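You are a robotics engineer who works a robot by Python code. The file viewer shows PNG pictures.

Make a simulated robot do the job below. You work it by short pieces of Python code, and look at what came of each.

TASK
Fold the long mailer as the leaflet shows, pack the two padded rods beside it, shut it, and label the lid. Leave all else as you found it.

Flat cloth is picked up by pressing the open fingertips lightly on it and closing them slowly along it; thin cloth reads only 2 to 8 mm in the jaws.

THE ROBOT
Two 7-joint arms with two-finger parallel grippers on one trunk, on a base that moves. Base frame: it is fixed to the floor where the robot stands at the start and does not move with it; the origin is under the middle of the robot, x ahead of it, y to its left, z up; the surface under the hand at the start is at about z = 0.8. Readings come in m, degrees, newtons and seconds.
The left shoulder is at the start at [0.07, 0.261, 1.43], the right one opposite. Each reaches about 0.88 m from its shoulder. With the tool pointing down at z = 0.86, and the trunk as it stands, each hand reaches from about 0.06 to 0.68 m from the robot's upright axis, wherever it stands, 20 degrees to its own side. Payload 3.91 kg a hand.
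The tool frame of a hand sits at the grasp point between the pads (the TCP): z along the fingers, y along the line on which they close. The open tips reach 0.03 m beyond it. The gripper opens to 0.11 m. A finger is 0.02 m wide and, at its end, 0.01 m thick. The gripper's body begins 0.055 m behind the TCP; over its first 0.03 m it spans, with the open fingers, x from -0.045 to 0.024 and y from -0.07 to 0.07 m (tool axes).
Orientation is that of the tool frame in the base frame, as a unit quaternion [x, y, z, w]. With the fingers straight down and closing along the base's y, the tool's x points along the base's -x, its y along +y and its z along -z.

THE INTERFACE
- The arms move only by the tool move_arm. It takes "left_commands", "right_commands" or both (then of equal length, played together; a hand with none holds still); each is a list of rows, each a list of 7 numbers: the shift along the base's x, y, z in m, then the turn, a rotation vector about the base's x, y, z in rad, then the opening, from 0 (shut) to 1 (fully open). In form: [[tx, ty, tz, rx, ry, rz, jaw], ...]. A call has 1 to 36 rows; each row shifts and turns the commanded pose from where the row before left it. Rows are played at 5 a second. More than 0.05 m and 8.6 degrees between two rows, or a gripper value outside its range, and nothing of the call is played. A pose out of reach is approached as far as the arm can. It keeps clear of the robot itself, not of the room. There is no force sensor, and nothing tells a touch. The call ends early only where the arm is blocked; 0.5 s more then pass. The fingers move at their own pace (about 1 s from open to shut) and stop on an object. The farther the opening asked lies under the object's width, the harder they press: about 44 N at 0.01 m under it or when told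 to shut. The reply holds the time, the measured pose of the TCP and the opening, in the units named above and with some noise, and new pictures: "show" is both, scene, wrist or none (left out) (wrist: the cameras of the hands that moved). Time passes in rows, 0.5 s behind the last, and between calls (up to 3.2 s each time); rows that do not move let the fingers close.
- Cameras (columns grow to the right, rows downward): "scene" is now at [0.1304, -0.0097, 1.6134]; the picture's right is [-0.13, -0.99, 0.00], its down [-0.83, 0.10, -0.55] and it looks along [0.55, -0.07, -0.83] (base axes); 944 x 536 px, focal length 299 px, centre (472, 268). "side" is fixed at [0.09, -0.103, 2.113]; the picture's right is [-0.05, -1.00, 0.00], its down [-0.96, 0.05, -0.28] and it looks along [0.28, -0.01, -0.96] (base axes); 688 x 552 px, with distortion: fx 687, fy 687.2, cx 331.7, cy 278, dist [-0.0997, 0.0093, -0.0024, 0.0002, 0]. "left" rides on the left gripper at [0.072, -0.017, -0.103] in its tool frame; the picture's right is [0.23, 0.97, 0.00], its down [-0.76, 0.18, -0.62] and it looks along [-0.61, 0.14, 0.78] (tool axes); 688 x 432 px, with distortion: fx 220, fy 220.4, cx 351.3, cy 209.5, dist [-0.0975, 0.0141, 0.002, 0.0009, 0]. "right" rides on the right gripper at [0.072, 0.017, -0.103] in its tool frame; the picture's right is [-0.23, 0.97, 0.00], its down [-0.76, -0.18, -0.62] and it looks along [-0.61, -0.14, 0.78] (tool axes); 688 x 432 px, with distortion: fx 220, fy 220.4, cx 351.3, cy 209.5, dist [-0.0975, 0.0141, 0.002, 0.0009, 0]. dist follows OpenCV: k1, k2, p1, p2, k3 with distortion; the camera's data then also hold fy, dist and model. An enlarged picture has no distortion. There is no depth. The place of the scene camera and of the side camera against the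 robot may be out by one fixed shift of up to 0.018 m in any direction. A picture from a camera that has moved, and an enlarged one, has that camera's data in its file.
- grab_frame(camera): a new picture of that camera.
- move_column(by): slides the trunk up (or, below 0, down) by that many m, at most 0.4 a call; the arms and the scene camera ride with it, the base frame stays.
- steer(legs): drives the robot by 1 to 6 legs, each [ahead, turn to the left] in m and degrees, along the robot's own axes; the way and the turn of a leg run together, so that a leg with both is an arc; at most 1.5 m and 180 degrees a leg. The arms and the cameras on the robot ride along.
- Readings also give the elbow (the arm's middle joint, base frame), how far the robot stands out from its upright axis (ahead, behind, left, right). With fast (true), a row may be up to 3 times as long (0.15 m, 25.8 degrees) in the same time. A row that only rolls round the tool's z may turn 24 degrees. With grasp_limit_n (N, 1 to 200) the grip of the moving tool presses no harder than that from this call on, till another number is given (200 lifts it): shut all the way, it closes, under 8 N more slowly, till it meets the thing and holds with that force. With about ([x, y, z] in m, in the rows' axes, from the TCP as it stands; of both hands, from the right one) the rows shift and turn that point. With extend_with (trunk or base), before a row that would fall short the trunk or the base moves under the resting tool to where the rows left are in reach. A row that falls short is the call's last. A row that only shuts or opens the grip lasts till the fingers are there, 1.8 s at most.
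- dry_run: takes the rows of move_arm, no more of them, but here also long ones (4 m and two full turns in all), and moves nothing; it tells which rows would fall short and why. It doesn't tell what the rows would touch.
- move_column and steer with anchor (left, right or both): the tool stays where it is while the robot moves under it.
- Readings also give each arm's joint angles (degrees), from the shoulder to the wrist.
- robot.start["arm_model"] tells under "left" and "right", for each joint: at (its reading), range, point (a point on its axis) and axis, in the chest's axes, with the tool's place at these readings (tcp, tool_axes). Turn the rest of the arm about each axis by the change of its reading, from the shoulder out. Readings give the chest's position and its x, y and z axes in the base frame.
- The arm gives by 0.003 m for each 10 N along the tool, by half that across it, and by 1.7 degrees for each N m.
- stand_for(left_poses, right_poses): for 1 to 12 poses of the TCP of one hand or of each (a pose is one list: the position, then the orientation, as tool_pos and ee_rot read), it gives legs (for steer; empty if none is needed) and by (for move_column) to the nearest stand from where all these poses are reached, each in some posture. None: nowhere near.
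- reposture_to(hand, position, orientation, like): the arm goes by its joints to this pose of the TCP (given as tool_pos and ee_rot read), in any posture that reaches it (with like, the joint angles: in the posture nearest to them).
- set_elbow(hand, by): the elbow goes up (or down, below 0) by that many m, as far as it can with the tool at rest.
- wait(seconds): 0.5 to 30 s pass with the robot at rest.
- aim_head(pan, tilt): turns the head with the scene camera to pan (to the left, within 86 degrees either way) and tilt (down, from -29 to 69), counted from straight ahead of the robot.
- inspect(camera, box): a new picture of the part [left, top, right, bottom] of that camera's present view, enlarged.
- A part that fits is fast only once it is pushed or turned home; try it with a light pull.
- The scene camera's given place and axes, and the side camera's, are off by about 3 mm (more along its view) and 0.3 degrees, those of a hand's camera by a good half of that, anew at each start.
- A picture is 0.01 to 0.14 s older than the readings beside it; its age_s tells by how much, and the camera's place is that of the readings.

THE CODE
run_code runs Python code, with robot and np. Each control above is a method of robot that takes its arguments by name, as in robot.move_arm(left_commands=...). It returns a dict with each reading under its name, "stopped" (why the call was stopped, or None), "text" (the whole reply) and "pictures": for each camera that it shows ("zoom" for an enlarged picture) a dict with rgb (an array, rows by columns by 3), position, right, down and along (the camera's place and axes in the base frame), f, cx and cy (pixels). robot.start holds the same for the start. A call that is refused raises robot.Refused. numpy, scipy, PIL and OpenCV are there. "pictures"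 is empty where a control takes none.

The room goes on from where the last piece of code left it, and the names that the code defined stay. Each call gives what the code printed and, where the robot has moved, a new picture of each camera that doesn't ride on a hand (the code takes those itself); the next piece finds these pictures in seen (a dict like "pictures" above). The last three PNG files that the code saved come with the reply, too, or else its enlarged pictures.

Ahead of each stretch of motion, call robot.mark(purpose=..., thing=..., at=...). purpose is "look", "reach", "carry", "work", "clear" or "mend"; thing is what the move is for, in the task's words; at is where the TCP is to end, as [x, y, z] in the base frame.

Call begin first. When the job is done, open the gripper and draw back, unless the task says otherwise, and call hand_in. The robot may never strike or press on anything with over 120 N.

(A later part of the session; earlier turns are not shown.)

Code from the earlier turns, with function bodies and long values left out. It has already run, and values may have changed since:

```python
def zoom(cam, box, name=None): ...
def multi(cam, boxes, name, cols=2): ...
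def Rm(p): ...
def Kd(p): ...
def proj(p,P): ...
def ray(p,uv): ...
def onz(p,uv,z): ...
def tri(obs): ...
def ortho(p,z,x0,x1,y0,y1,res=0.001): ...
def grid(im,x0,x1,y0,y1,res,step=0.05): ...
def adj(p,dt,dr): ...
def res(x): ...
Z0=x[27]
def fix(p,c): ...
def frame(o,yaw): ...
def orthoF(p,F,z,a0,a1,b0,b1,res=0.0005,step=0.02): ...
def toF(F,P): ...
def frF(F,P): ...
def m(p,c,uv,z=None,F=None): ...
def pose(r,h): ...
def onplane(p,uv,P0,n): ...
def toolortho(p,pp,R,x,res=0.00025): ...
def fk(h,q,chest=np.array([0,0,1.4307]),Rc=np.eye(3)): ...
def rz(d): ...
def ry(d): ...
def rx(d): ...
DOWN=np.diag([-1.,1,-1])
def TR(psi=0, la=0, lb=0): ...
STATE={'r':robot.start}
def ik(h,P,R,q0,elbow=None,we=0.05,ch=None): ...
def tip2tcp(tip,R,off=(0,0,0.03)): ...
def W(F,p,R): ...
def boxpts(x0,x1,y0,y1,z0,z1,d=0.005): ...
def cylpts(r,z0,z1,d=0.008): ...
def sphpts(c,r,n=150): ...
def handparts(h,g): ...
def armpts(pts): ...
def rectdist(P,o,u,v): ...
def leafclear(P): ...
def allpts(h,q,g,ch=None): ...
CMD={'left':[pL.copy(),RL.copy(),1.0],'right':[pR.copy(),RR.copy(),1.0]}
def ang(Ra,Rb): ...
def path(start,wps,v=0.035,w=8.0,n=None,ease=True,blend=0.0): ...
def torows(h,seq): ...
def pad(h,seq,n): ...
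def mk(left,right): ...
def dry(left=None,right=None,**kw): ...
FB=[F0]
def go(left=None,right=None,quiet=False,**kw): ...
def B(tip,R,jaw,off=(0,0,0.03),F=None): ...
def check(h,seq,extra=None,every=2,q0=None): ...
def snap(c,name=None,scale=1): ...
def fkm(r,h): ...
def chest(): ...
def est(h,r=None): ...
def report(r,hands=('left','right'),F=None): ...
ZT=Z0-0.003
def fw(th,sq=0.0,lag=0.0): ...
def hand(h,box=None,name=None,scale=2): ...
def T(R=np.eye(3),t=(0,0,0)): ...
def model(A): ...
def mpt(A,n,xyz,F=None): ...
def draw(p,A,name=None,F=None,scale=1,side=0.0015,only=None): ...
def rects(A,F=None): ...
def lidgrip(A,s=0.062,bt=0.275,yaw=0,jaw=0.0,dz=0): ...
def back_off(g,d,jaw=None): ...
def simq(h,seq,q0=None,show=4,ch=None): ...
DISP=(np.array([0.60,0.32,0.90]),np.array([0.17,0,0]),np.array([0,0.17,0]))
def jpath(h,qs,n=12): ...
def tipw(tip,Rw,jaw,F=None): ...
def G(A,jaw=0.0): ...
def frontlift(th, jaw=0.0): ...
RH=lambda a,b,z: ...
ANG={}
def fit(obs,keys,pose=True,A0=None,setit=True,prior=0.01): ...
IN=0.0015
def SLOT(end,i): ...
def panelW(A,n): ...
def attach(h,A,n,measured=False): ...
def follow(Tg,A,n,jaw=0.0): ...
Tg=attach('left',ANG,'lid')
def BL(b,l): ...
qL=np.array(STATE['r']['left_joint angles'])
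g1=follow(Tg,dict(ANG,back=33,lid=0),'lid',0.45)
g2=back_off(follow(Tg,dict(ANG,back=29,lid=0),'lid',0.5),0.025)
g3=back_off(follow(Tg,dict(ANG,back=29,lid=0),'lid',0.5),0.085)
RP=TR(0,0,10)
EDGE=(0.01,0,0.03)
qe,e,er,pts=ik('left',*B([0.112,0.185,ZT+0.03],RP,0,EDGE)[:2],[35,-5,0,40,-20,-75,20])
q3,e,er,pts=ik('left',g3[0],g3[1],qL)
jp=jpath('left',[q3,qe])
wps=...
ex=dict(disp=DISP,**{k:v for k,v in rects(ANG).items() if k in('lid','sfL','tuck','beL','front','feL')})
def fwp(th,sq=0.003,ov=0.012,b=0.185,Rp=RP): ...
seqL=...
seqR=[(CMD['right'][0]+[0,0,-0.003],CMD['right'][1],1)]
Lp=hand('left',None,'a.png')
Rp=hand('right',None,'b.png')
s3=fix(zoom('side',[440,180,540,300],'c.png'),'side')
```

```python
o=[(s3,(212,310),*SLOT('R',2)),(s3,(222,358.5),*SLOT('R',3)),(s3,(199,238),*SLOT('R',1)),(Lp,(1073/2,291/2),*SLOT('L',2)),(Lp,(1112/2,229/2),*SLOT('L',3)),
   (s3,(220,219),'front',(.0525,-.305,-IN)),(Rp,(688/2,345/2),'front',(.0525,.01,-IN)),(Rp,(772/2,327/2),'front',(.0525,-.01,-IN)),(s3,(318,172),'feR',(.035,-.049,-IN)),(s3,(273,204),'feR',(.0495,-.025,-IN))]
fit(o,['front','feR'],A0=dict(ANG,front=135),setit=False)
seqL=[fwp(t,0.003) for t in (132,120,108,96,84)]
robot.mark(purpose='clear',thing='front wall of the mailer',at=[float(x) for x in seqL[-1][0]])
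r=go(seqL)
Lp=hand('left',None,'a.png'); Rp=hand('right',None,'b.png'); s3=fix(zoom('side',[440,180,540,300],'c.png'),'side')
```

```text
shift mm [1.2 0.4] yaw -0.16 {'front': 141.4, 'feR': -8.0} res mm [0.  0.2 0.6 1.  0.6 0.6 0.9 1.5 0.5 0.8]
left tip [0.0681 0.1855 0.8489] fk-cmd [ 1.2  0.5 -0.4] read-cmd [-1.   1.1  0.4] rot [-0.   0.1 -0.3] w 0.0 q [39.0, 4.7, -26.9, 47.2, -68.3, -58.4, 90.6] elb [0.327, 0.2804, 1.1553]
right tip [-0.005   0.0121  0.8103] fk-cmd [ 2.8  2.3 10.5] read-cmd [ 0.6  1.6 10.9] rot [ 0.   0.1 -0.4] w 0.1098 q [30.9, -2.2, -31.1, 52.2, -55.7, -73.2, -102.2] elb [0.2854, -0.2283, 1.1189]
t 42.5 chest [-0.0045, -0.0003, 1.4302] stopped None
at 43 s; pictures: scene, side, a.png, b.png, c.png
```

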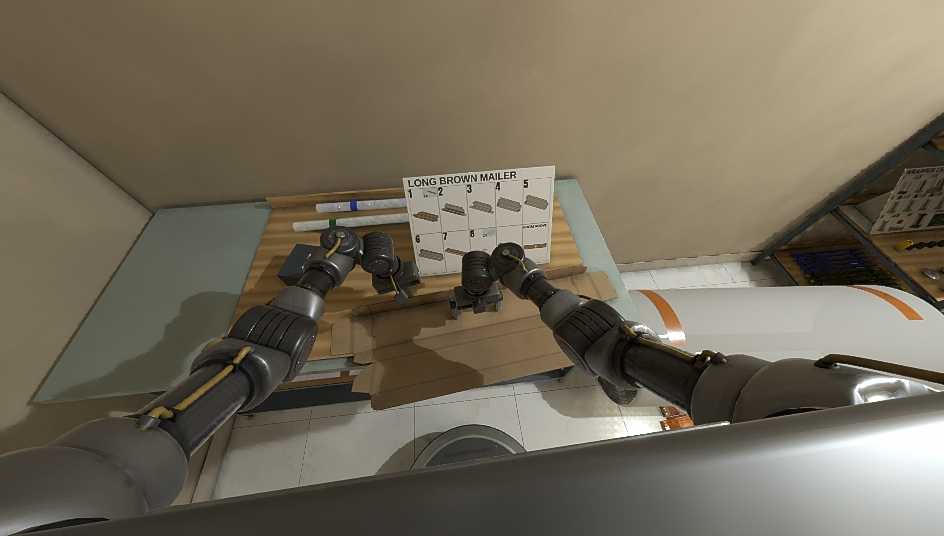

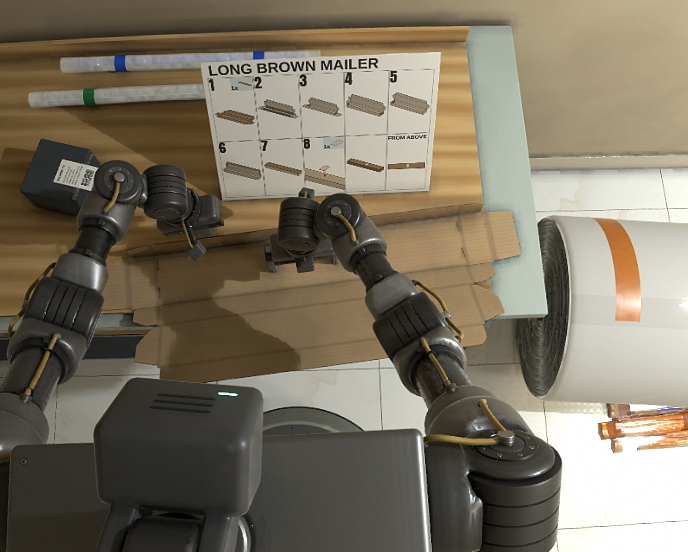

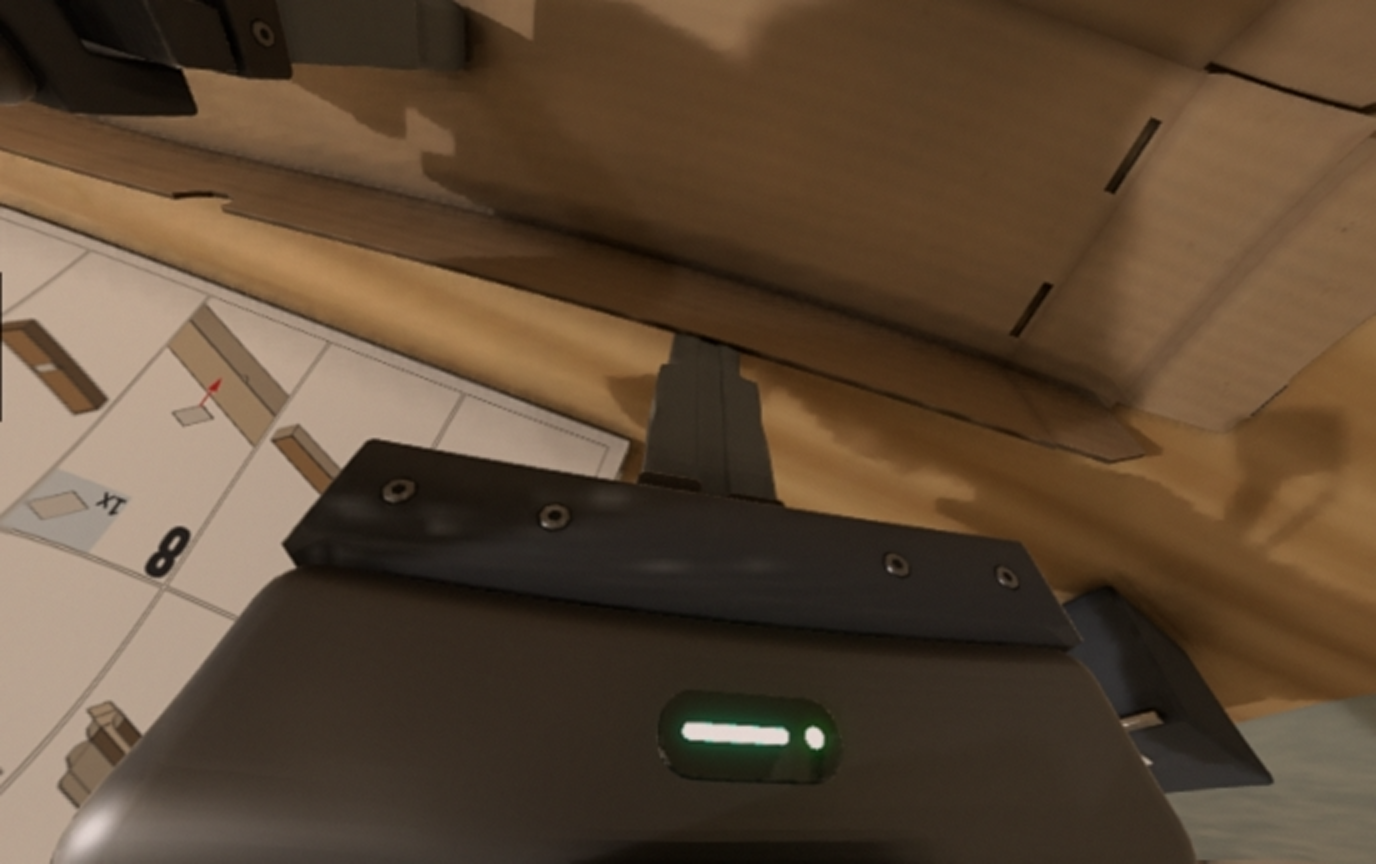

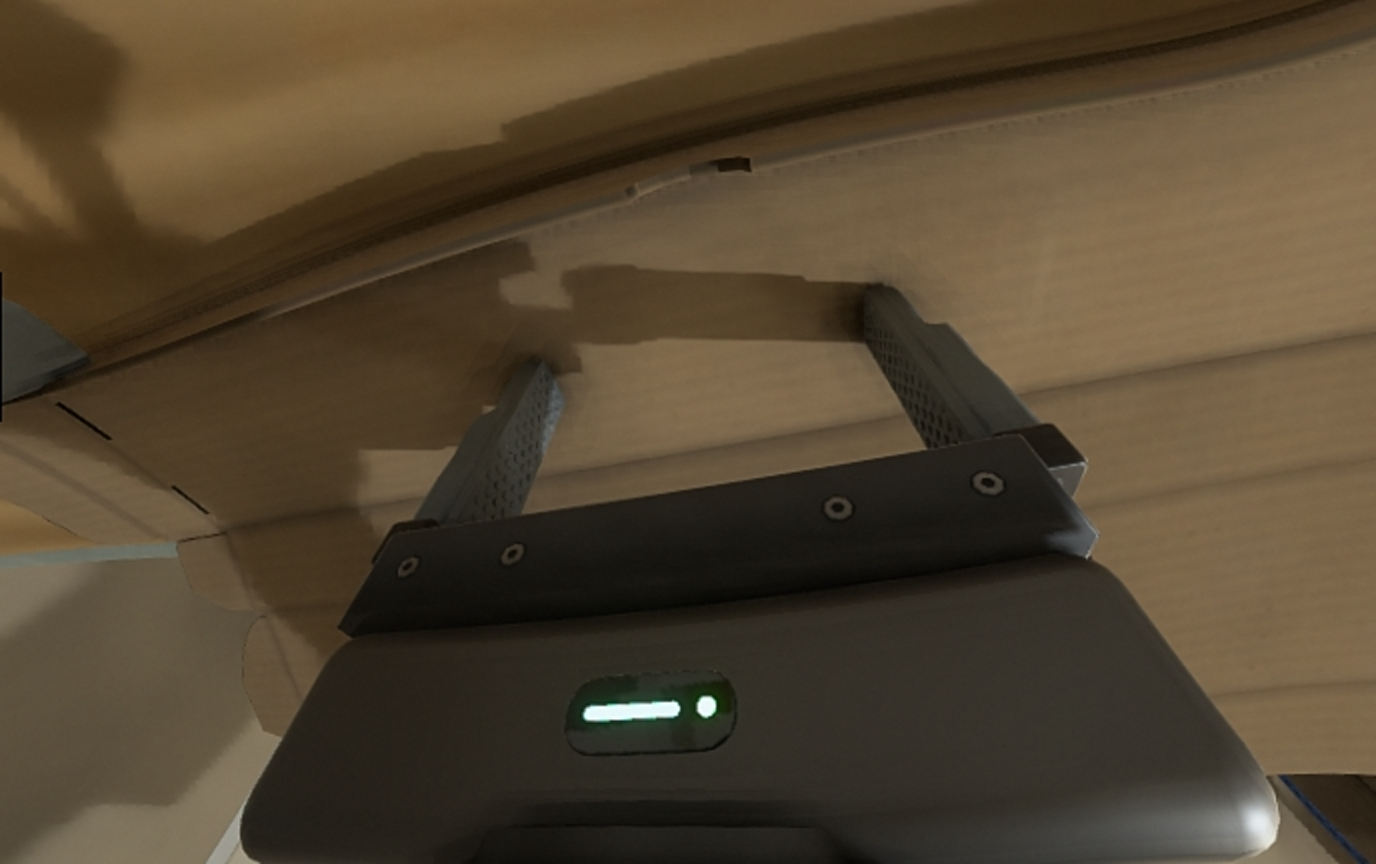

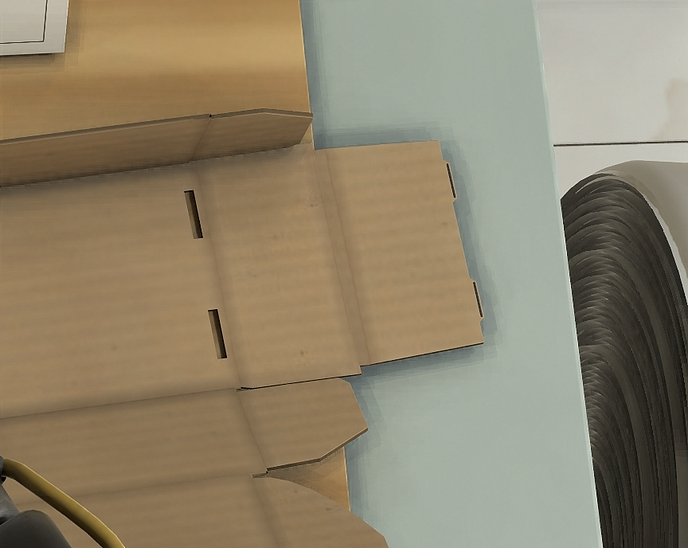

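```python
o=[(s3,(212,310),*SLOT('R',2)),(s3,(222,358.5),*SLOT('R',3)),(s3,(199,238),*SLOT('R',1)),(s3,(189,191),*SLOT('R',0)),(Lp,(1111/2,192/2),*SLOT('L',2)),(Lp,(1154/2,120/2),*SLOT('L',3)),(Lp,(1015/2,335/2),*SLOT('L',0)),
   (s3,(212,116),'front',(.0525,-.305,0)),(Rp,(630/2,192/2),'front',(.0525,.01,0)),(Rp,(750/2,165/2),'front',(.0525,-.01,0)),(s3,(312,116),'feR',(.035,-.049,0)),(s3,(264,111),'feR',(.0495,-.025,0)),(Lp,(1146/2,455/2),'feL',(.035,.049,0)),(Lp,(1108/2,461/2),'feL',(.0495,.025,0))]
fit(o,['front','feR','feL'],A0=dict(ANG,front=88))
hand('left',[320,140,400,195],'a.png'); hand('right',[0,140,90,215],'b.png');
```

```text
shift mm [ 0.6 -0.1] yaw -0.02 {'front': 89.0, 'feR': -1.2, 'feL': -2.1} res mm [0.6 0.4 0.2 0.2 0.5 1.6 0.5 0.4 0.9 0.5 0.9 1.1 0.5 2. ]
at 43 s; pictures: a.png, b.png
```

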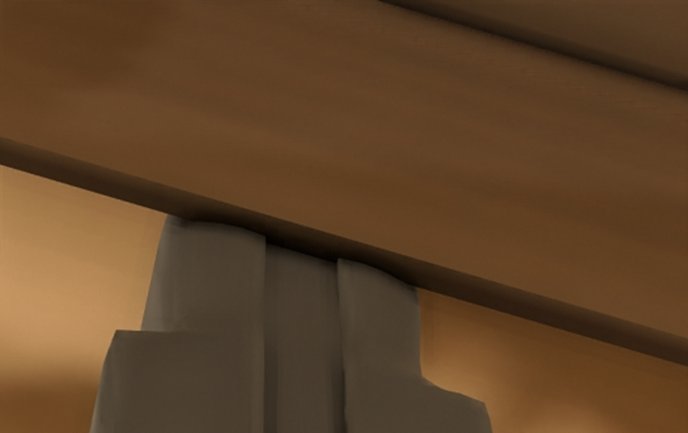

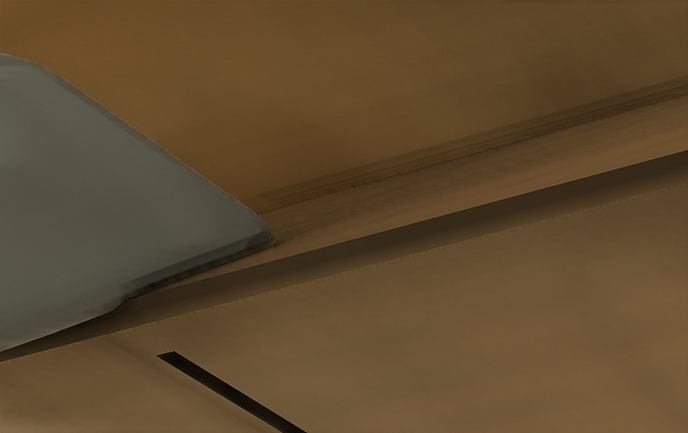

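```python
seqL=[fwp(t,0.0) for t in (76,64)]
robot.mark(purpose='clear',thing='front wall of the mailer',at=[float(x) for x in seqL[-1][0]])
r=go(seqL)
Lp=hand('left',None,'a.png'); Rp=hand('right',None,'b.png'); s3=fix(zoom('side',[440,180,540,300],'c.png'),'side')
```

```text
left tip [0.0902 0.1861 0.8436] fk-cmd [ 2.9  1.1 -0.2] read-cmd [ 0.2  1.4 -0. ] rot [-0.1  0.2 -0.2] w 0.0 q [43.1, 3.4, -28.4, 37.6, -61.7, -54.8, 83.0] elb [0.3486, 0.2682, 1.1721]
right tip [-0.0045  0.0121  0.811 ] fk-cmd [ 3.8  2.2 11.3] read-cmd [ 0.6  1.6 10.9] rot [ 0.   0.  -0.3] w 0.1098 q [31.0, -2.2, -31.1, 52.2, -55.7, -73.2, -102.3] elb [0.2854, -0.2283, 1.1189]
t 43.4 chest [-0.0045, -0.0004, 1.4303] stopped None
at 43 s; pictures: scene, side, a.png, b.png, c.png
```

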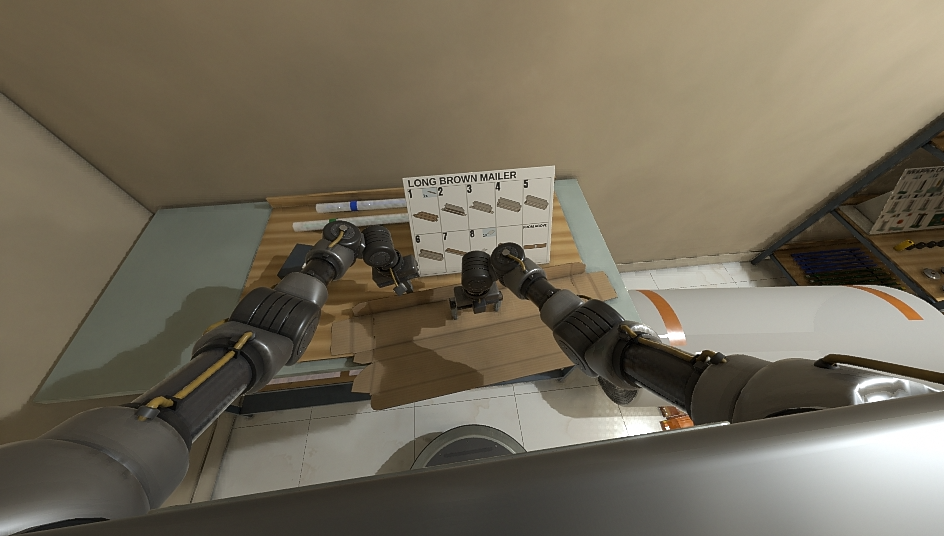

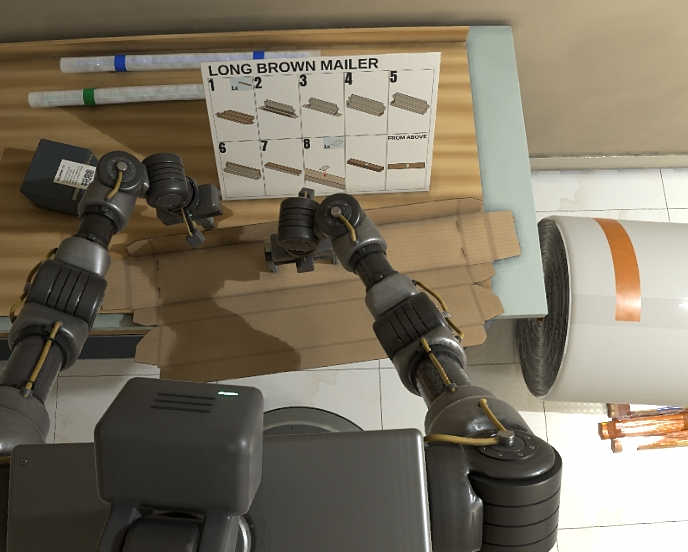

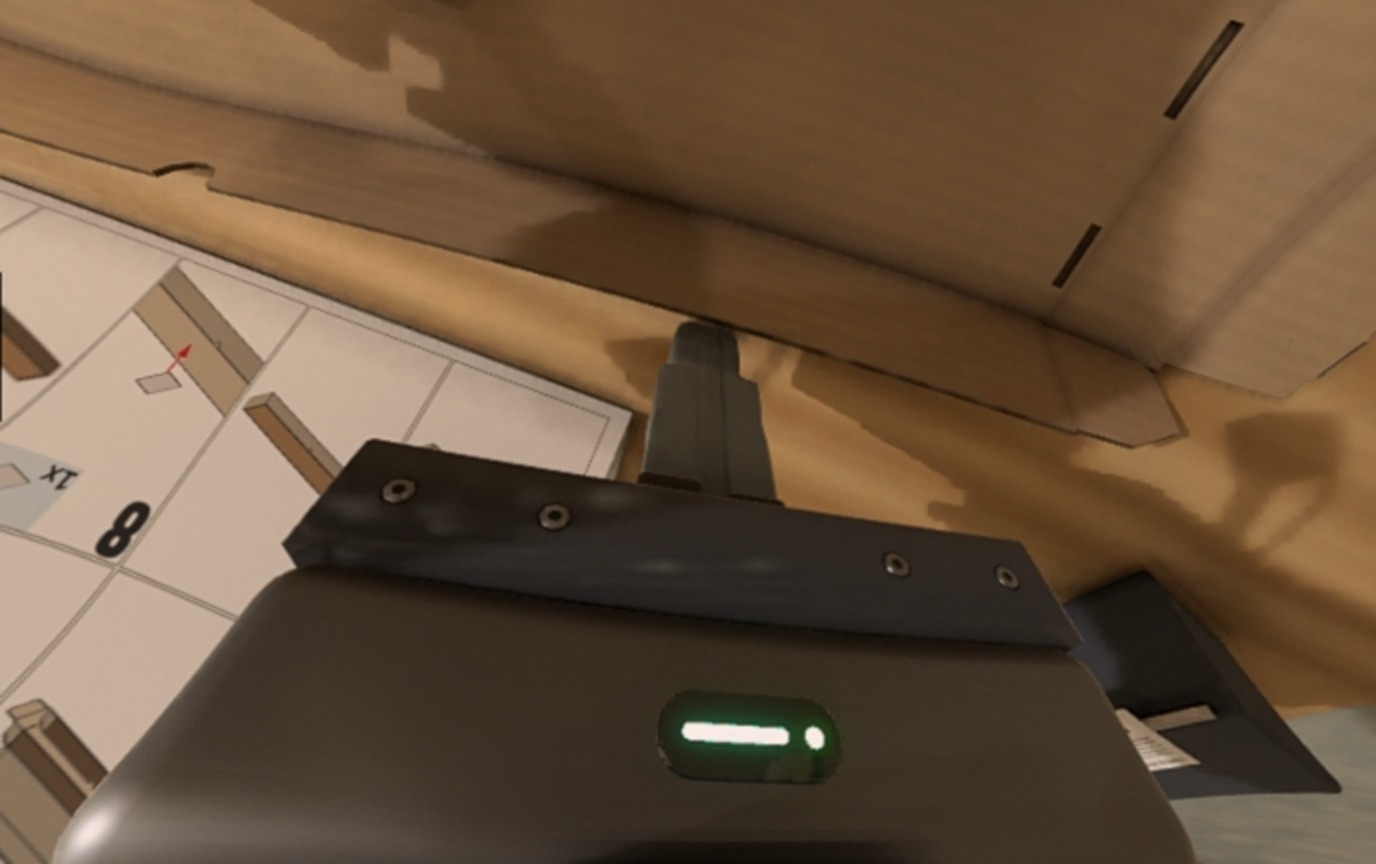

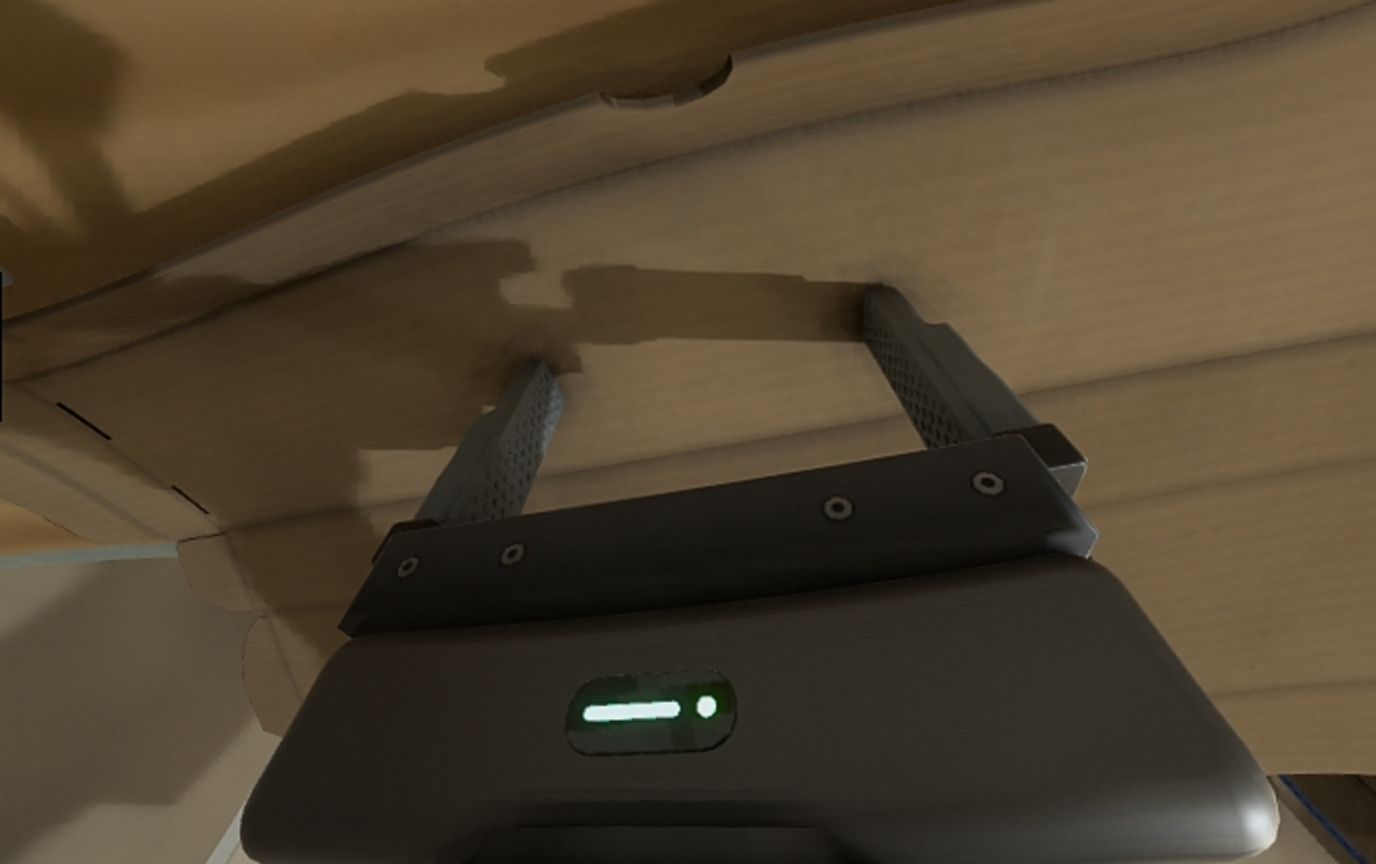

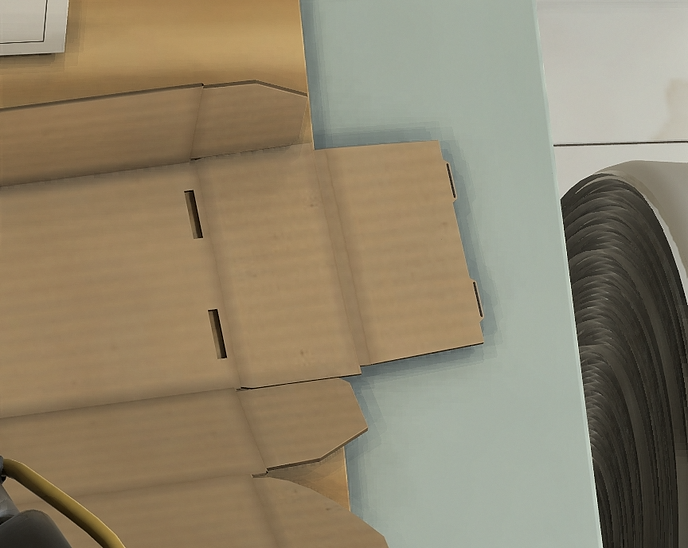

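```python
o=[(s3,(212,310),*SLOT('R',2)),(s3,(222,358.5),*SLOT('R',3)),(s3,(199,238),*SLOT('R',1)),(s3,(189,191),*SLOT('R',0)),(Lp,(1171/2,118/2),*SLOT('L',2)),(Lp,(1237/2,22/2),*SLOT('L',3)),(Lp,(1058/2,286/2),*SLOT('L',0)),
   (s3,(203,85),'front',(.0525,-.305,0)),(Rp,(597/2,95/2),'front',(.0525,.01,0)),(Rp,(731/2,58/2),'front',(.0525,-.01,0)),(s3,(307,95),'feR',(.035,-.049,0)),(s3,(256,81),'feR',(.0495,-.025,0)),(Lp,(1184/2,434/2),'feL',(.035,.049,0)),(Lp,(1132/2,447/2),'feL',(.0495,.025,0))]
fit(o,['front','feR','feL'],A0=dict(ANG,front=70));
```

```text
shift mm [0.6 0.7] yaw -0.12 {'front': 71.6, 'feR': -1.9, 'feL': -0.2} res mm [0.2 0.3 0.7 0.5 0.4 0.7 0.5 0.5 1.5 0.8 0.1 0.6 2.  1.4]
at 43 s; pictures: none, as the robot has not moved
```

```python
ANG.update(feL=0,feR=0)
RHL=TR(0,0,40); print(RHL[:,1])
LOW=(0,0.01,0.03)
holdL=B([0.02,0.345,Z0-0.007],RHL,0,LOW)
seqL=path(CMD['left'],[B([0.085,0.2,Z0+0.07],TR(0,0,15),0,LOW),B([0.04,0.32,Z0+0.07],TR(0,0,35),0,LOW),B([0.02,0.345,Z0+0.025],RHL,0,LOW),B([0.02,0.345,Z0+0.004],RHL,0,LOW)],v=0.025,blend=0.8)+[B([0.02,0.345,Z0-0.003],RHL,0,LOW),holdL]
ex=dict(disp=DISP,**{k:v for k,v in rects(ANG).items() if k in('lid','sfL','tuck','beL','front','feL')})
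qL=check('left',seqL,ex); dry(seqL,None)
AL,_,_,_=allpts('left',qL,0)
for b,l in ((90,15),(120,18),(135,20),(150,12)):
    print(b,[(k,float(round(rectdist(AL,*v).min(),3))) for k,v in rects(dict(ANG,back=b,lid=l)).items() if k in('beL','lid','tuck','sfL')], 'leaf',round(leafclear(np.array([mpt(dict(ANG,back=b,lid=l),'tuck',(-.048,y,0)) for y in (-.27,-.25,0)])),3))
def lidpt(b,l,d,t=0):
    A=dict(back=b,lid=l,tuck=t); M=model(A)['lid'][0] if d<=0.103 else model(A)['tuck'][0]; dd=d if d<=0.103 else d-0.103
    return M[:3,:3]@np.array([-dd,0,-0.0015])+M[:3,3]
for b,l,d in ((27,5,.151),(38,11,.151),(48,17,.151),(55,20,.151),(65,15,.06),(80,15,.02),(90,15,.018),(110,17,.018),(130,20,.018),(145,20,.018),(152,12,.018)): print(b,l,d,(lidpt(b,l,d)-[0,0,Z0]).round(4))
```

```text
[ 0.      0.766  -0.6428]
left end q [ 33.  24. -20.  31. -74. -13.  63.] elbow [0.285 0.405 1.154]
  f+-z -0.007@13; f--z -0.001@13; f+-front 0.006@0; f--front 0.006@0
left n 14 max step 0.0243 3.5
every row is in reach
90 [('lid', 0.059), ('tuck', 0.075), ('beL', 0.061), ('sfL', 0.033)] leaf 0.206
120 [('lid', 0.048), ('tuck', 0.054), ('beL', 0.038), ('sfL', 0.005)] leaf 0.094
135 [('lid', 0.049), ('tuck', 0.059), ('beL', 0.027), ('sfL', 0.013)] leaf 0.04
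150 [('lid', 0.039), ('tuck', 0.075), ('beL', 0.019), ('sfL', 0.004)] leaf 0.013
27 5 0.151 [-0.2291  0.      0.1013]
38 11 0.151 [-0.195   0.      0.1441]
48 17 0.151 [-0.1536  0.      0.1741]
55 20 0.151 [-0.1239  0.      0.1874]
65 15 0.06 [-0.0873  0.      0.1054]
80 15 0.02 [-0.062   0.      0.0707]
90 15 0.018 [-0.0498  0.      0.0693]
110 17 0.018 [-0.0252  0.      0.0636]
130 20 0.018 [-0.0041  0.      0.0494]
145 20 0.018 [0.0074 0.     0.035 ]
152 12 0.018 [0.0107 0.     0.0298]
at 43 s; pictures: scene, side
```

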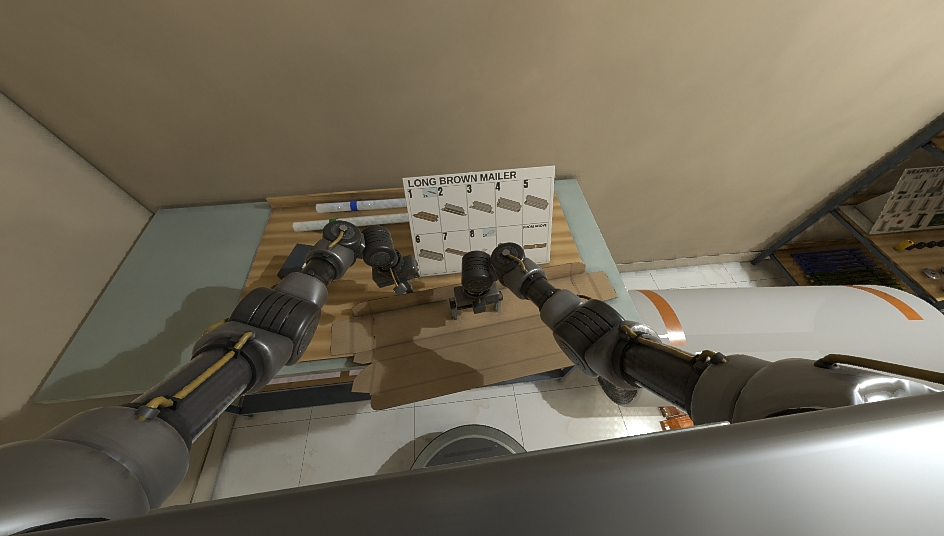

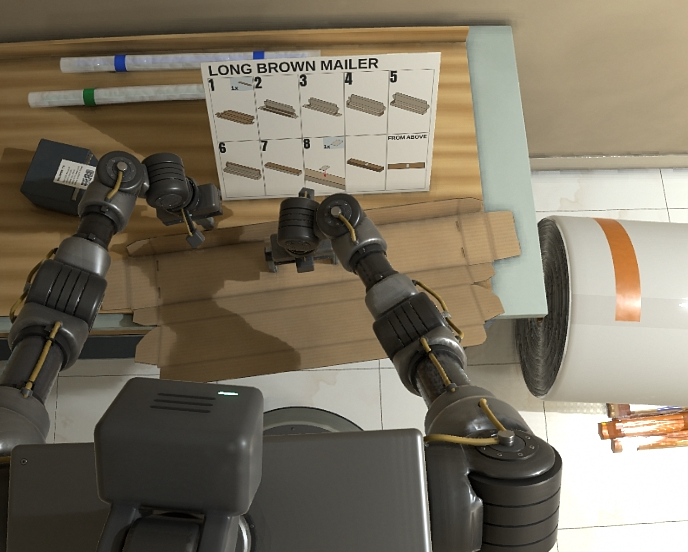

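```python
def rotF(F,pivot,deg):
    c=frF(F,pivot); Q=rz(deg); y=np.arctan2(F[1][1,0],F[1][0,0])+np.radians(deg)
    return frame(c+Q@(F[0]-c),y)
F2=rotF(FB[0],[0.02,0.345,0],-3.6)
TIPS=np.array([[x,y,0.03] for x in(-.009,.009) for y in (-.008,.008)])
def pushlid(b,l,d,bb,R,F=None,sq=0.0):
    M=model(dict(back=b,lid=l))['lid'][0]; n=M[:3,2]   # inward normal
    c=M[:3,:3]@np.array([-d,bb,-0.0015+sq])+M[:3,3]
    k=np.argmax((TIPS@R.T)@n); off=TIPS[k].copy(); off[1]=off[1]
    return B(c,R,0,off,F)
def Rr(la,lb,psi=180): return TR(psi,la,lb)
def planR(psi):
    up=[B([-0.008,0.01,Z0+0.03],TR(180),0.9,F=F2),B([-0.06,0.04,Z0+0.11],TR((180+2*psi)/3 if psi!=180 else 180,-12,-5),0.5,F=F2),B([-0.17,0.09,Z0+0.15],Rr(-24,-12,psi),0.1,F=F2),B([-0.245,0.13,Z0+0.125],Rr(-30,-15,psi),0,F=F2),B([-0.238,0.14,Z0+0.08],Rr(-33,-15,psi),0,F=F2)]
    push=[B([-0.215,0.16,Z0+0.105],Rr(-38,-15,psi),0,F=F2),B([-0.185,0.18,Z0+0.13],Rr(-43,-16,psi),0,F=F2),B([-0.145,0.2,Z0+0.15],Rr(-48,-18,psi),0,F=F2),
          pushlid(60,19,0.09,0.22,Rr(-52,-20,psi),F2),pushlid(70,17,0.045,0.235,Rr(-54,-20,psi),F2),pushlid(82,15,0.02,0.24,Rr(-54,-20,psi),F2)]
    over=[pushlid(b,l,0.018,0.24,Rr(la,-20,psi),F2,0.003) for b,l,la in ((92,15,-52),(103,16,-47),(114,17,-41),(125,18,-35),(135,19,-29),(144,19,-23),(151,14,-18),(156,9,-15))]
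    return up,push,over
for psi in (180,150):
    up,push,over=planR(psi)
    s=path(CMD['right'],up+push+over,v=0.03)
    print(psi); simq('right',s,show=4); print(robot.dry_run(right_commands=torows('right',s[:36]))['text'],len(s))
```

```text
180
   0 [  29.   -2.  -30.   55.  -57.  -75. -101.] 0.0 0.0 [ 0.28 -0.23  1.11]
   4 [   9.  -15.   -5.   92.  -75. -101. -100.] 0.0 0.0 [ 0.16 -0.16  1.08]
   8 [  -6.  -13.  -18.  116.  -82. -100.  -85.] 0.0 0.0 [ 0.06 -0.16  1.06]
   12 [   7.    3.  -67.  116.  -83. -104.  -29.] 0.0 0.0 [ 0.13 -0.25  1.06]
   16 [  25.   -4.  -91.  101.  -81. -107.   -3.] 0.0 0.0 [ 0.23 -0.2   1.09]
   20 [  49.  -18. -116.   84.  -70.  -92.   20.] 0.0 0.0 [ 0.33 -0.12  1.19]
   24 [  54.  -19. -129.   68.  -20.  -66.  -17.] 0.0 0.0 [ 0.34 -0.11  1.21]
   28 [  58.  -17. -117.   49.  -32.  -20.  -25.] 0.0 0.0 [ 0.36 -0.12  1.23]
   29 [  58.  -18. -117.   48.  -33.  -18.  -26.] 0.0 0.0 [ 0.36 -0.12  1.23]
right hand would fall short: row 24 (row 24: the arm would meet the robot's body; short by 0.009 m and 0.0 degrees; another posture of the arm reaches the last pose; with extend_with the robot looks for a place from which the rows are in reach) 30
150
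   0 [  29.   -2.  -30.   55.  -57.  -75. -101.] 0.0 0.0 [ 0.28 -0.23  1.11]
   4 [   9.  -14.   -7.   93.  -69. -100.  -90.] 0.0 0.0 [ 0.16 -0.17  1.07]
   8 [ -5.  -9. -24. 117. -71. -98. -62.] 0.0 0.0 [ 0.07 -0.19  1.06]
   12 [   7.    3.  -66.  117.  -83. -104.   -0.] 0.0 0.0 [ 0.13 -0.25  1.06]
   16 [  25.   -4.  -91.  101.  -81. -106.   27.] 0.0 0.0 [ 0.23 -0.2   1.09]
   20 [  48.  -18. -114.   85.  -71.  -93.   49.] 0.0 0.0 [ 0.32 -0.12  1.19]
   24 [  55.  -20. -130.   68.  -22.  -68.   17.] 0.0 0.0 [ 0.34 -0.11  1.21]
   28 [  59.  -18. -119.   51.  -31.  -22.    7.] 0.0 0.0 [ 0.36 -0.12  1.24]
   29 [  59.  -19. -119.   47.  -32.  -16.    6.] 0.0 0.0 [ 0.36 -0.11  1.24]
every row is in reach 30
at 43 s; pictures: scene, side
```

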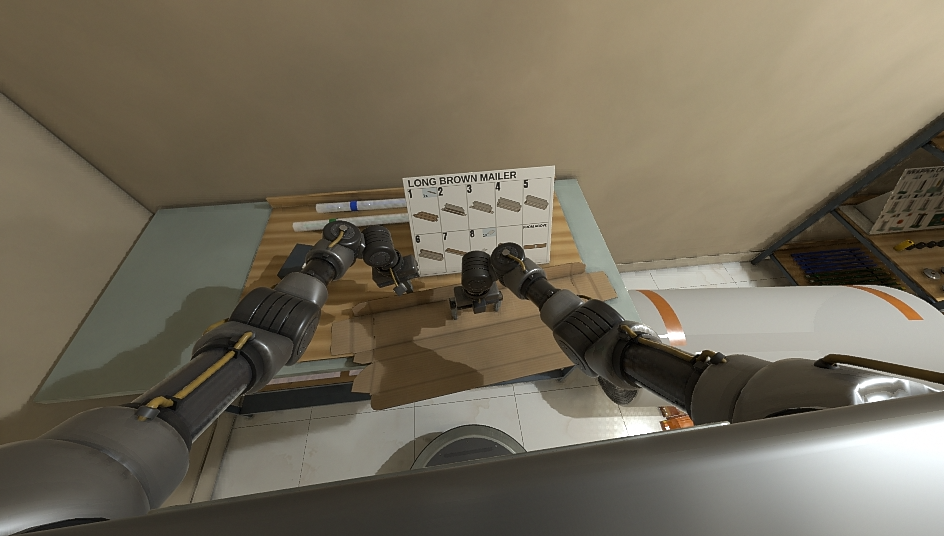

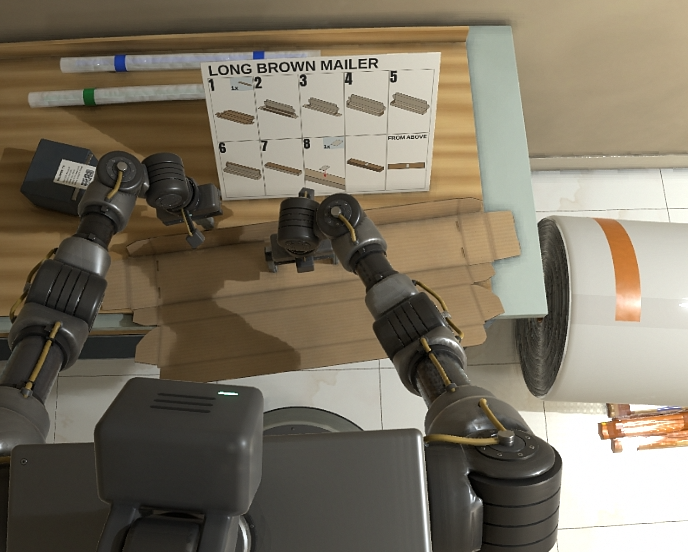

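```python
holdL=B([0.02,0.345,Z0-0.0085],RHL,0,LOW)
seqL=path(CMD['left'],[B([0.085,0.2,Z0+0.07],TR(0,0,15),0,LOW),B([0.04,0.32,Z0+0.07],TR(0,0,35),0,LOW),B([0.02,0.345,Z0+0.025],RHL,0,LOW),B([0.02,0.345,Z0+0.004],RHL,0,LOW)],v=0.025,blend=0.8)+[B([0.02,0.345,Z0-0.004],RHL,0,LOW),holdL]
n=len(seqL)
c=frF(FB[0],[0.02,0.345,0]); P0,R0_,_=CMD['right']
def dragR(deg,dz): Q=rz(deg); return (c+Q@(P0-c)+[0,0,dz],Q@R0_,1.0)
seqR=[dragR(0,0.006*min(1,(i+1)/4)) for i in range(n)]+[dragR(d,0.006) for d in (-0.7,-1.7,-2.7,-3.5,-3.9)]
dry(seqL,seqR)
robot.mark(purpose='reach',thing='left end panel of the mailer',at=[float(x) for x in seqL[-1][0]])
r=go(seqL,seqR)
s2=fix(zoom('side',[90,215,200,335],'a.png'),'side'); s3=fix(zoom('side',[440,190,540,340],'b.png'),'side'); Lp=hand('left',None,'c.png')
```

```text
left n 19 max step 0.0243 3.5
right n 19 max step 0.0059 1.0
every row is in reach
left tip [0.0228 0.3397 0.815 ] fk-cmd [3.  2.6 6.1] read-cmd [0.9 3.1 6.6] rot [-0.6 -0.1 -0.5] w 0.0 q [35.5, 26.5, -32.8, 32.8, -71.5, -2.5, 68.8] elb [0.2905, 0.4138, 1.1637]
right tip [-0.0275  0.0128  0.8109] fk-cmd [3.9 1.  5.1] read-cmd [2.6 0.9 6.8] rot [-0.1 -0.6  0.2] w 0.1098 q [26.5, -1.6, -29.5, 59.3, -57.9, -76.9, -96.9] elb [0.2627, -0.2321, 1.102]
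t 47.5 chest [-0.0022, -0.0008, 1.4303] stopped None
at 48 s; pictures: scene, side, a.png, b.png, c.png
```

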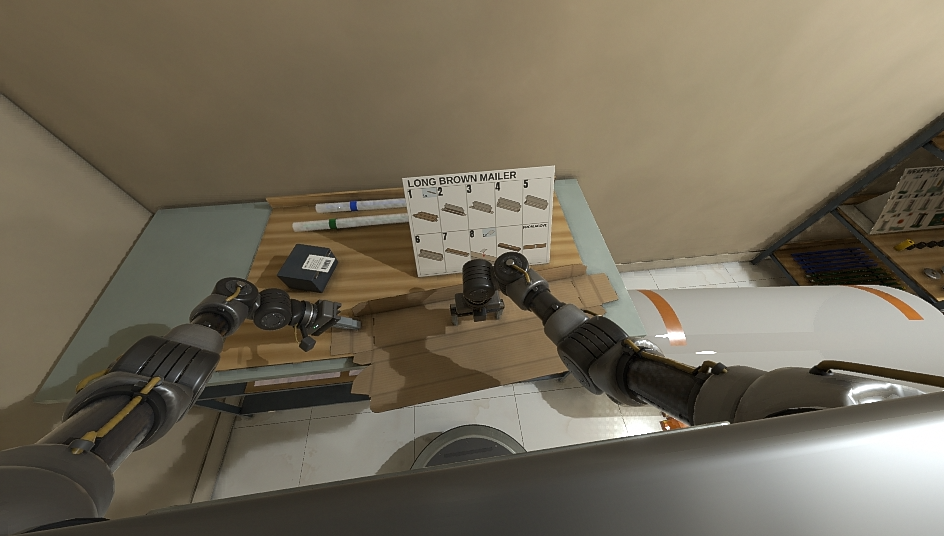

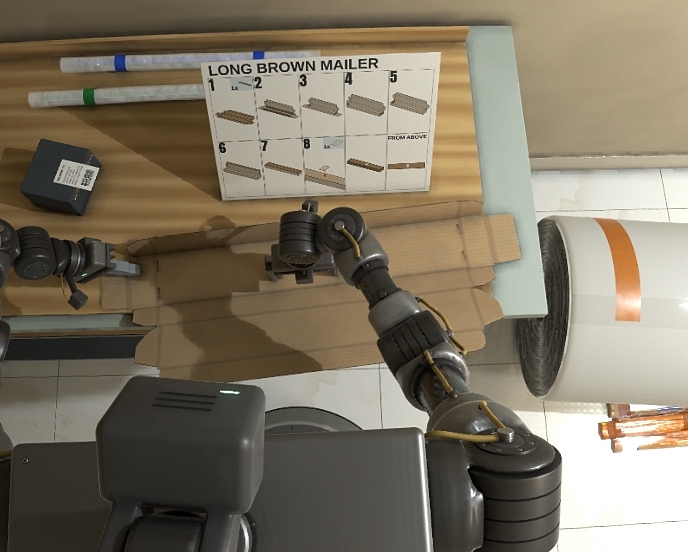

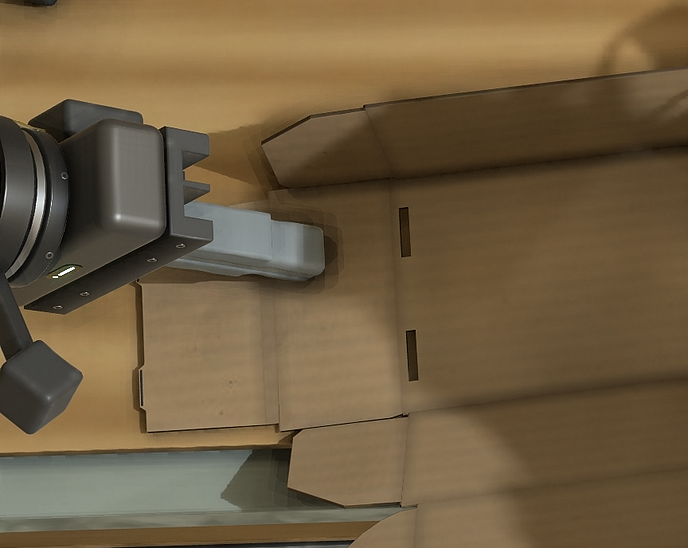

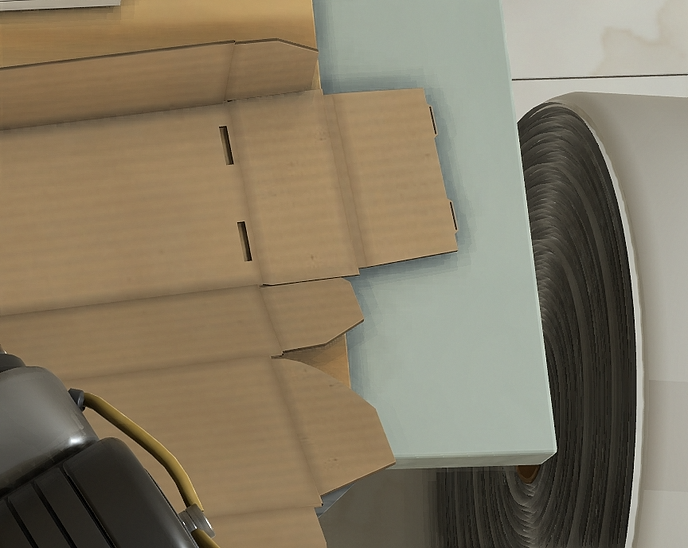

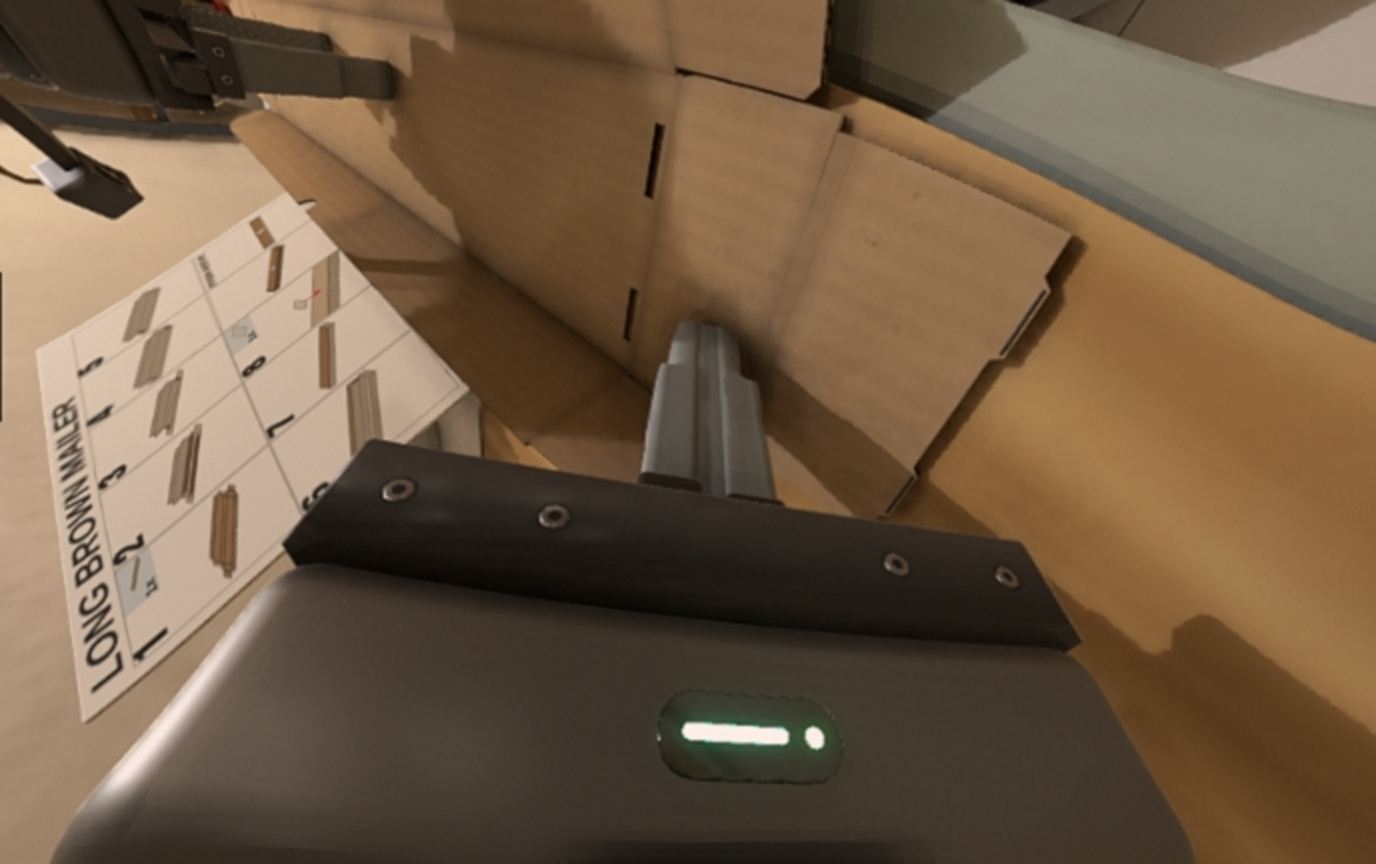

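```python
o=[(s2,(404,207.5),*SLOT('L',0)),(s2,(407,257),*SLOT('L',1)),(s2,(411,330.5),*SLOT('L',2)),(s2,(413.5,380),*SLOT('L',3)),
   (s3,(223,126),*SLOT('R',0)),(s3,(230,165),*SLOT('R',1)),(s3,(241,221.5),*SLOT('R',2)),(s3,(248,260.5),*SLOT('R',3)),
   (s2,(364,107),'front',(.0525,.305,0)),(s3,(235,41),'front',(.0525,-.305,0)),(s3,(364,320),'beR',(-.035,-.049,IN)),(s2,(289,487),'beL',(-.035,.049,IN)),(s3,(396,463),'sfR',(-.084,-.043,IN))]
fit(o,['front','back','lid'])
def TA(yaw,el,psi=180): return rz(yaw)@ry(-(90-el))@rz(psi)@DOWN
def planR(psi=180):
    up=[B([-0.028,0.013,Z0+0.03],TR(180),0.9),B([-0.07,0.045,Z0+0.11],TA(8,78,psi-8),0.5),B([-0.17,0.10,Z0+0.15],TA(20,63,psi-15),0.1),B([-0.245,0.15,Z0+0.125],TA(30,54,psi-15),0),B([-0.236,0.175,Z0+0.08],TA(34,50,psi-15),0)]
    push=[B([-0.213,0.2,Z0+0.105],TA(34,46,psi-15),0),B([-0.183,0.225,Z0+0.13],TA(34,42,psi-15),0),B([-0.143,0.25,Z0+0.15],TA(33,38,psi-15),0),
          pushlid(60,19,0.09,0.265,TA(32,34,psi-15)),pushlid(70,17,0.045,0.275,TA(32,33,psi-15)),pushlid(82,15,0.02,0.28,TA(32,33,psi-15))]
    over=[pushlid(b,l,0.018,0.28,TA(y,el,psi-15-(y-32)*0.8),None,0.003) for b,l,y,el in ((92,15,32,35),(103,16,34,39),(114,17,37,44),(125,18,41,49),(135,19,46,54),(144,19,52,58),(151,14,58,61),(156,9,62,63))]
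    return up,push,over
up,push,over=planR()
s=path(CMD['right'],up+push+over,v=0.03); simq('right',s,show=4)
print(robot.dry_run(right_commands=torows('right',s[:36]))['text'],len(s))
AL,_,_,_=allpts('left',STATE['r']['left_joint angles'],0)
from scipy.spatial import cKDTree
tl=cKDTree(AL)
for (b,l),(P,R,j) in zip([(60,19),(70,17),(82,15),(92,15),(103,16),(114,17),(125,18),(135,19),(144,19),(151,14),(156,9)],push[3:]+over):
    parts={k:v@R.T+P for k,v in handparts('right',0).items()}; rc=rects(dict(ANG,back=b,lid=l))
    print(b,{k:round(float(min(rectdist(parts[k],*rc[n]).min() for n in('lid','tuck','sfL','back'))),3) for k in parts},'L',round(min(tl.query(v)[0].min() for v in parts.values()),3),'zmin',round(parts['body'][:,2].min()-Z0,3),'leaf',round(leafclear(np.array([mpt(dict(ANG,back=b,lid=l),'tuck',(-.048,y,0)) for y in (-.27,-.25,0)])),3))
```

```text
shift mm [-3.4 -0.6] yaw -0.5 {'front': 71.5, 'back': 25.1, 'lid': 4.8} res mm [0.1 0.3 0.2 0.1 0.2 0.4 0.1 0.3 0.2 0.3 0.4 0.8 0.2]
   0 [ 26.  -2. -27.  61. -62. -79. -96.] 0.0 0.0 [ 0.26 -0.23  1.1 ]
   4 [   9.  -17.   -6.   94.  -78. -105. -101.] 0.0 0.0 [ 0.16 -0.15  1.08]
   8 [  -5.  -10.  -24.  117.  -83. -100.  -87.] 0.0 0.0 [ 0.07 -0.18  1.06]
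   12 [ 27.   3. -91. 114. -83. -95. -22.] 0.0 0.0 [ 0.24 -0.25  1.09]
   16 [  59.  -19. -130.  104.  -58.  -82.    4.] 0.0 0.0 [ 0.36 -0.12  1.23]
   20 [  65.  -22. -143.   89.   -5.  -74.  -33.] 0.0 0.0 [ 0.37 -0.1   1.26]
   24 [  58.  -17. -133.   67.   -7.  -45.  -46.] 0.0 0.0 [ 0.36 -0.13  1.23]
   28 [  40.  -22.  -60.   29.  -30.  -34. -118.] 0.0007 0.1 [ 0.3  -0.09  1.18]
right hand would fall short: row 29 (row 29: the arm would meet the robot's body; short by 0.006 m and 3.0 degrees; the last pose is in reach with the trunk moved by -0.1 m; with extend_with the robot looks for a place from which the rows are in reach) 29
60 {'f+': 0.0, 'f-': 0.003, 'body': 0.022, 'cam': 0.061} L 0.124 zmin 0.126 leaf 0.29
70 {'f+': 0.0, 'f-': 0.004, 'body': 0.03, 'cam': 0.034} L 0.1 zmin 0.084 leaf 0.268
82 {'f+': 0.0, 'f-': 0.004, 'body': 0.038, 'cam': 0.05} L 0.09 zmin 0.062 leaf 0.237
92 {'f+': 0.0, 'f-': 0.002, 'body': 0.042, 'cam': 0.064} L 0.081 zmin 0.063 leaf 0.204
103 {'f+': 0.0, 'f-': 0.002, 'body': 0.046, 'cam': 0.078} L 0.075 zmin 0.067 leaf 0.163
114 {'f+': 0.0, 'f-': 0.002, 'body': 0.049, 'cam': 0.089} L 0.07 zmin 0.07 leaf 0.122
125 {'f+': 0.0, 'f-': 0.002, 'body': 0.052, 'cam': 0.099} L 0.06 zmin 0.081 leaf 0.082
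135 {'f+': 0.0, 'f-': 0.002, 'body': 0.051, 'cam': 0.109} L 0.053 zmin 0.079 leaf 0.047
144 {'f+': 0.0, 'f-': 0.001, 'body': 0.049, 'cam': 0.115} L 0.048 zmin 0.075 leaf 0.021
151 {'f+': 0.0, 'f-': 0.001, 'body': 0.051, 'cam': 0.113} L 0.043 zmin 0.073 leaf 0.011
156 {'f+': 0.0, 'f-': 0.001, 'body': 0.052, 'cam': 0.11} L 0.04 zmin 0.071 leaf 0.008
at 48 s; pictures: scene, side
```

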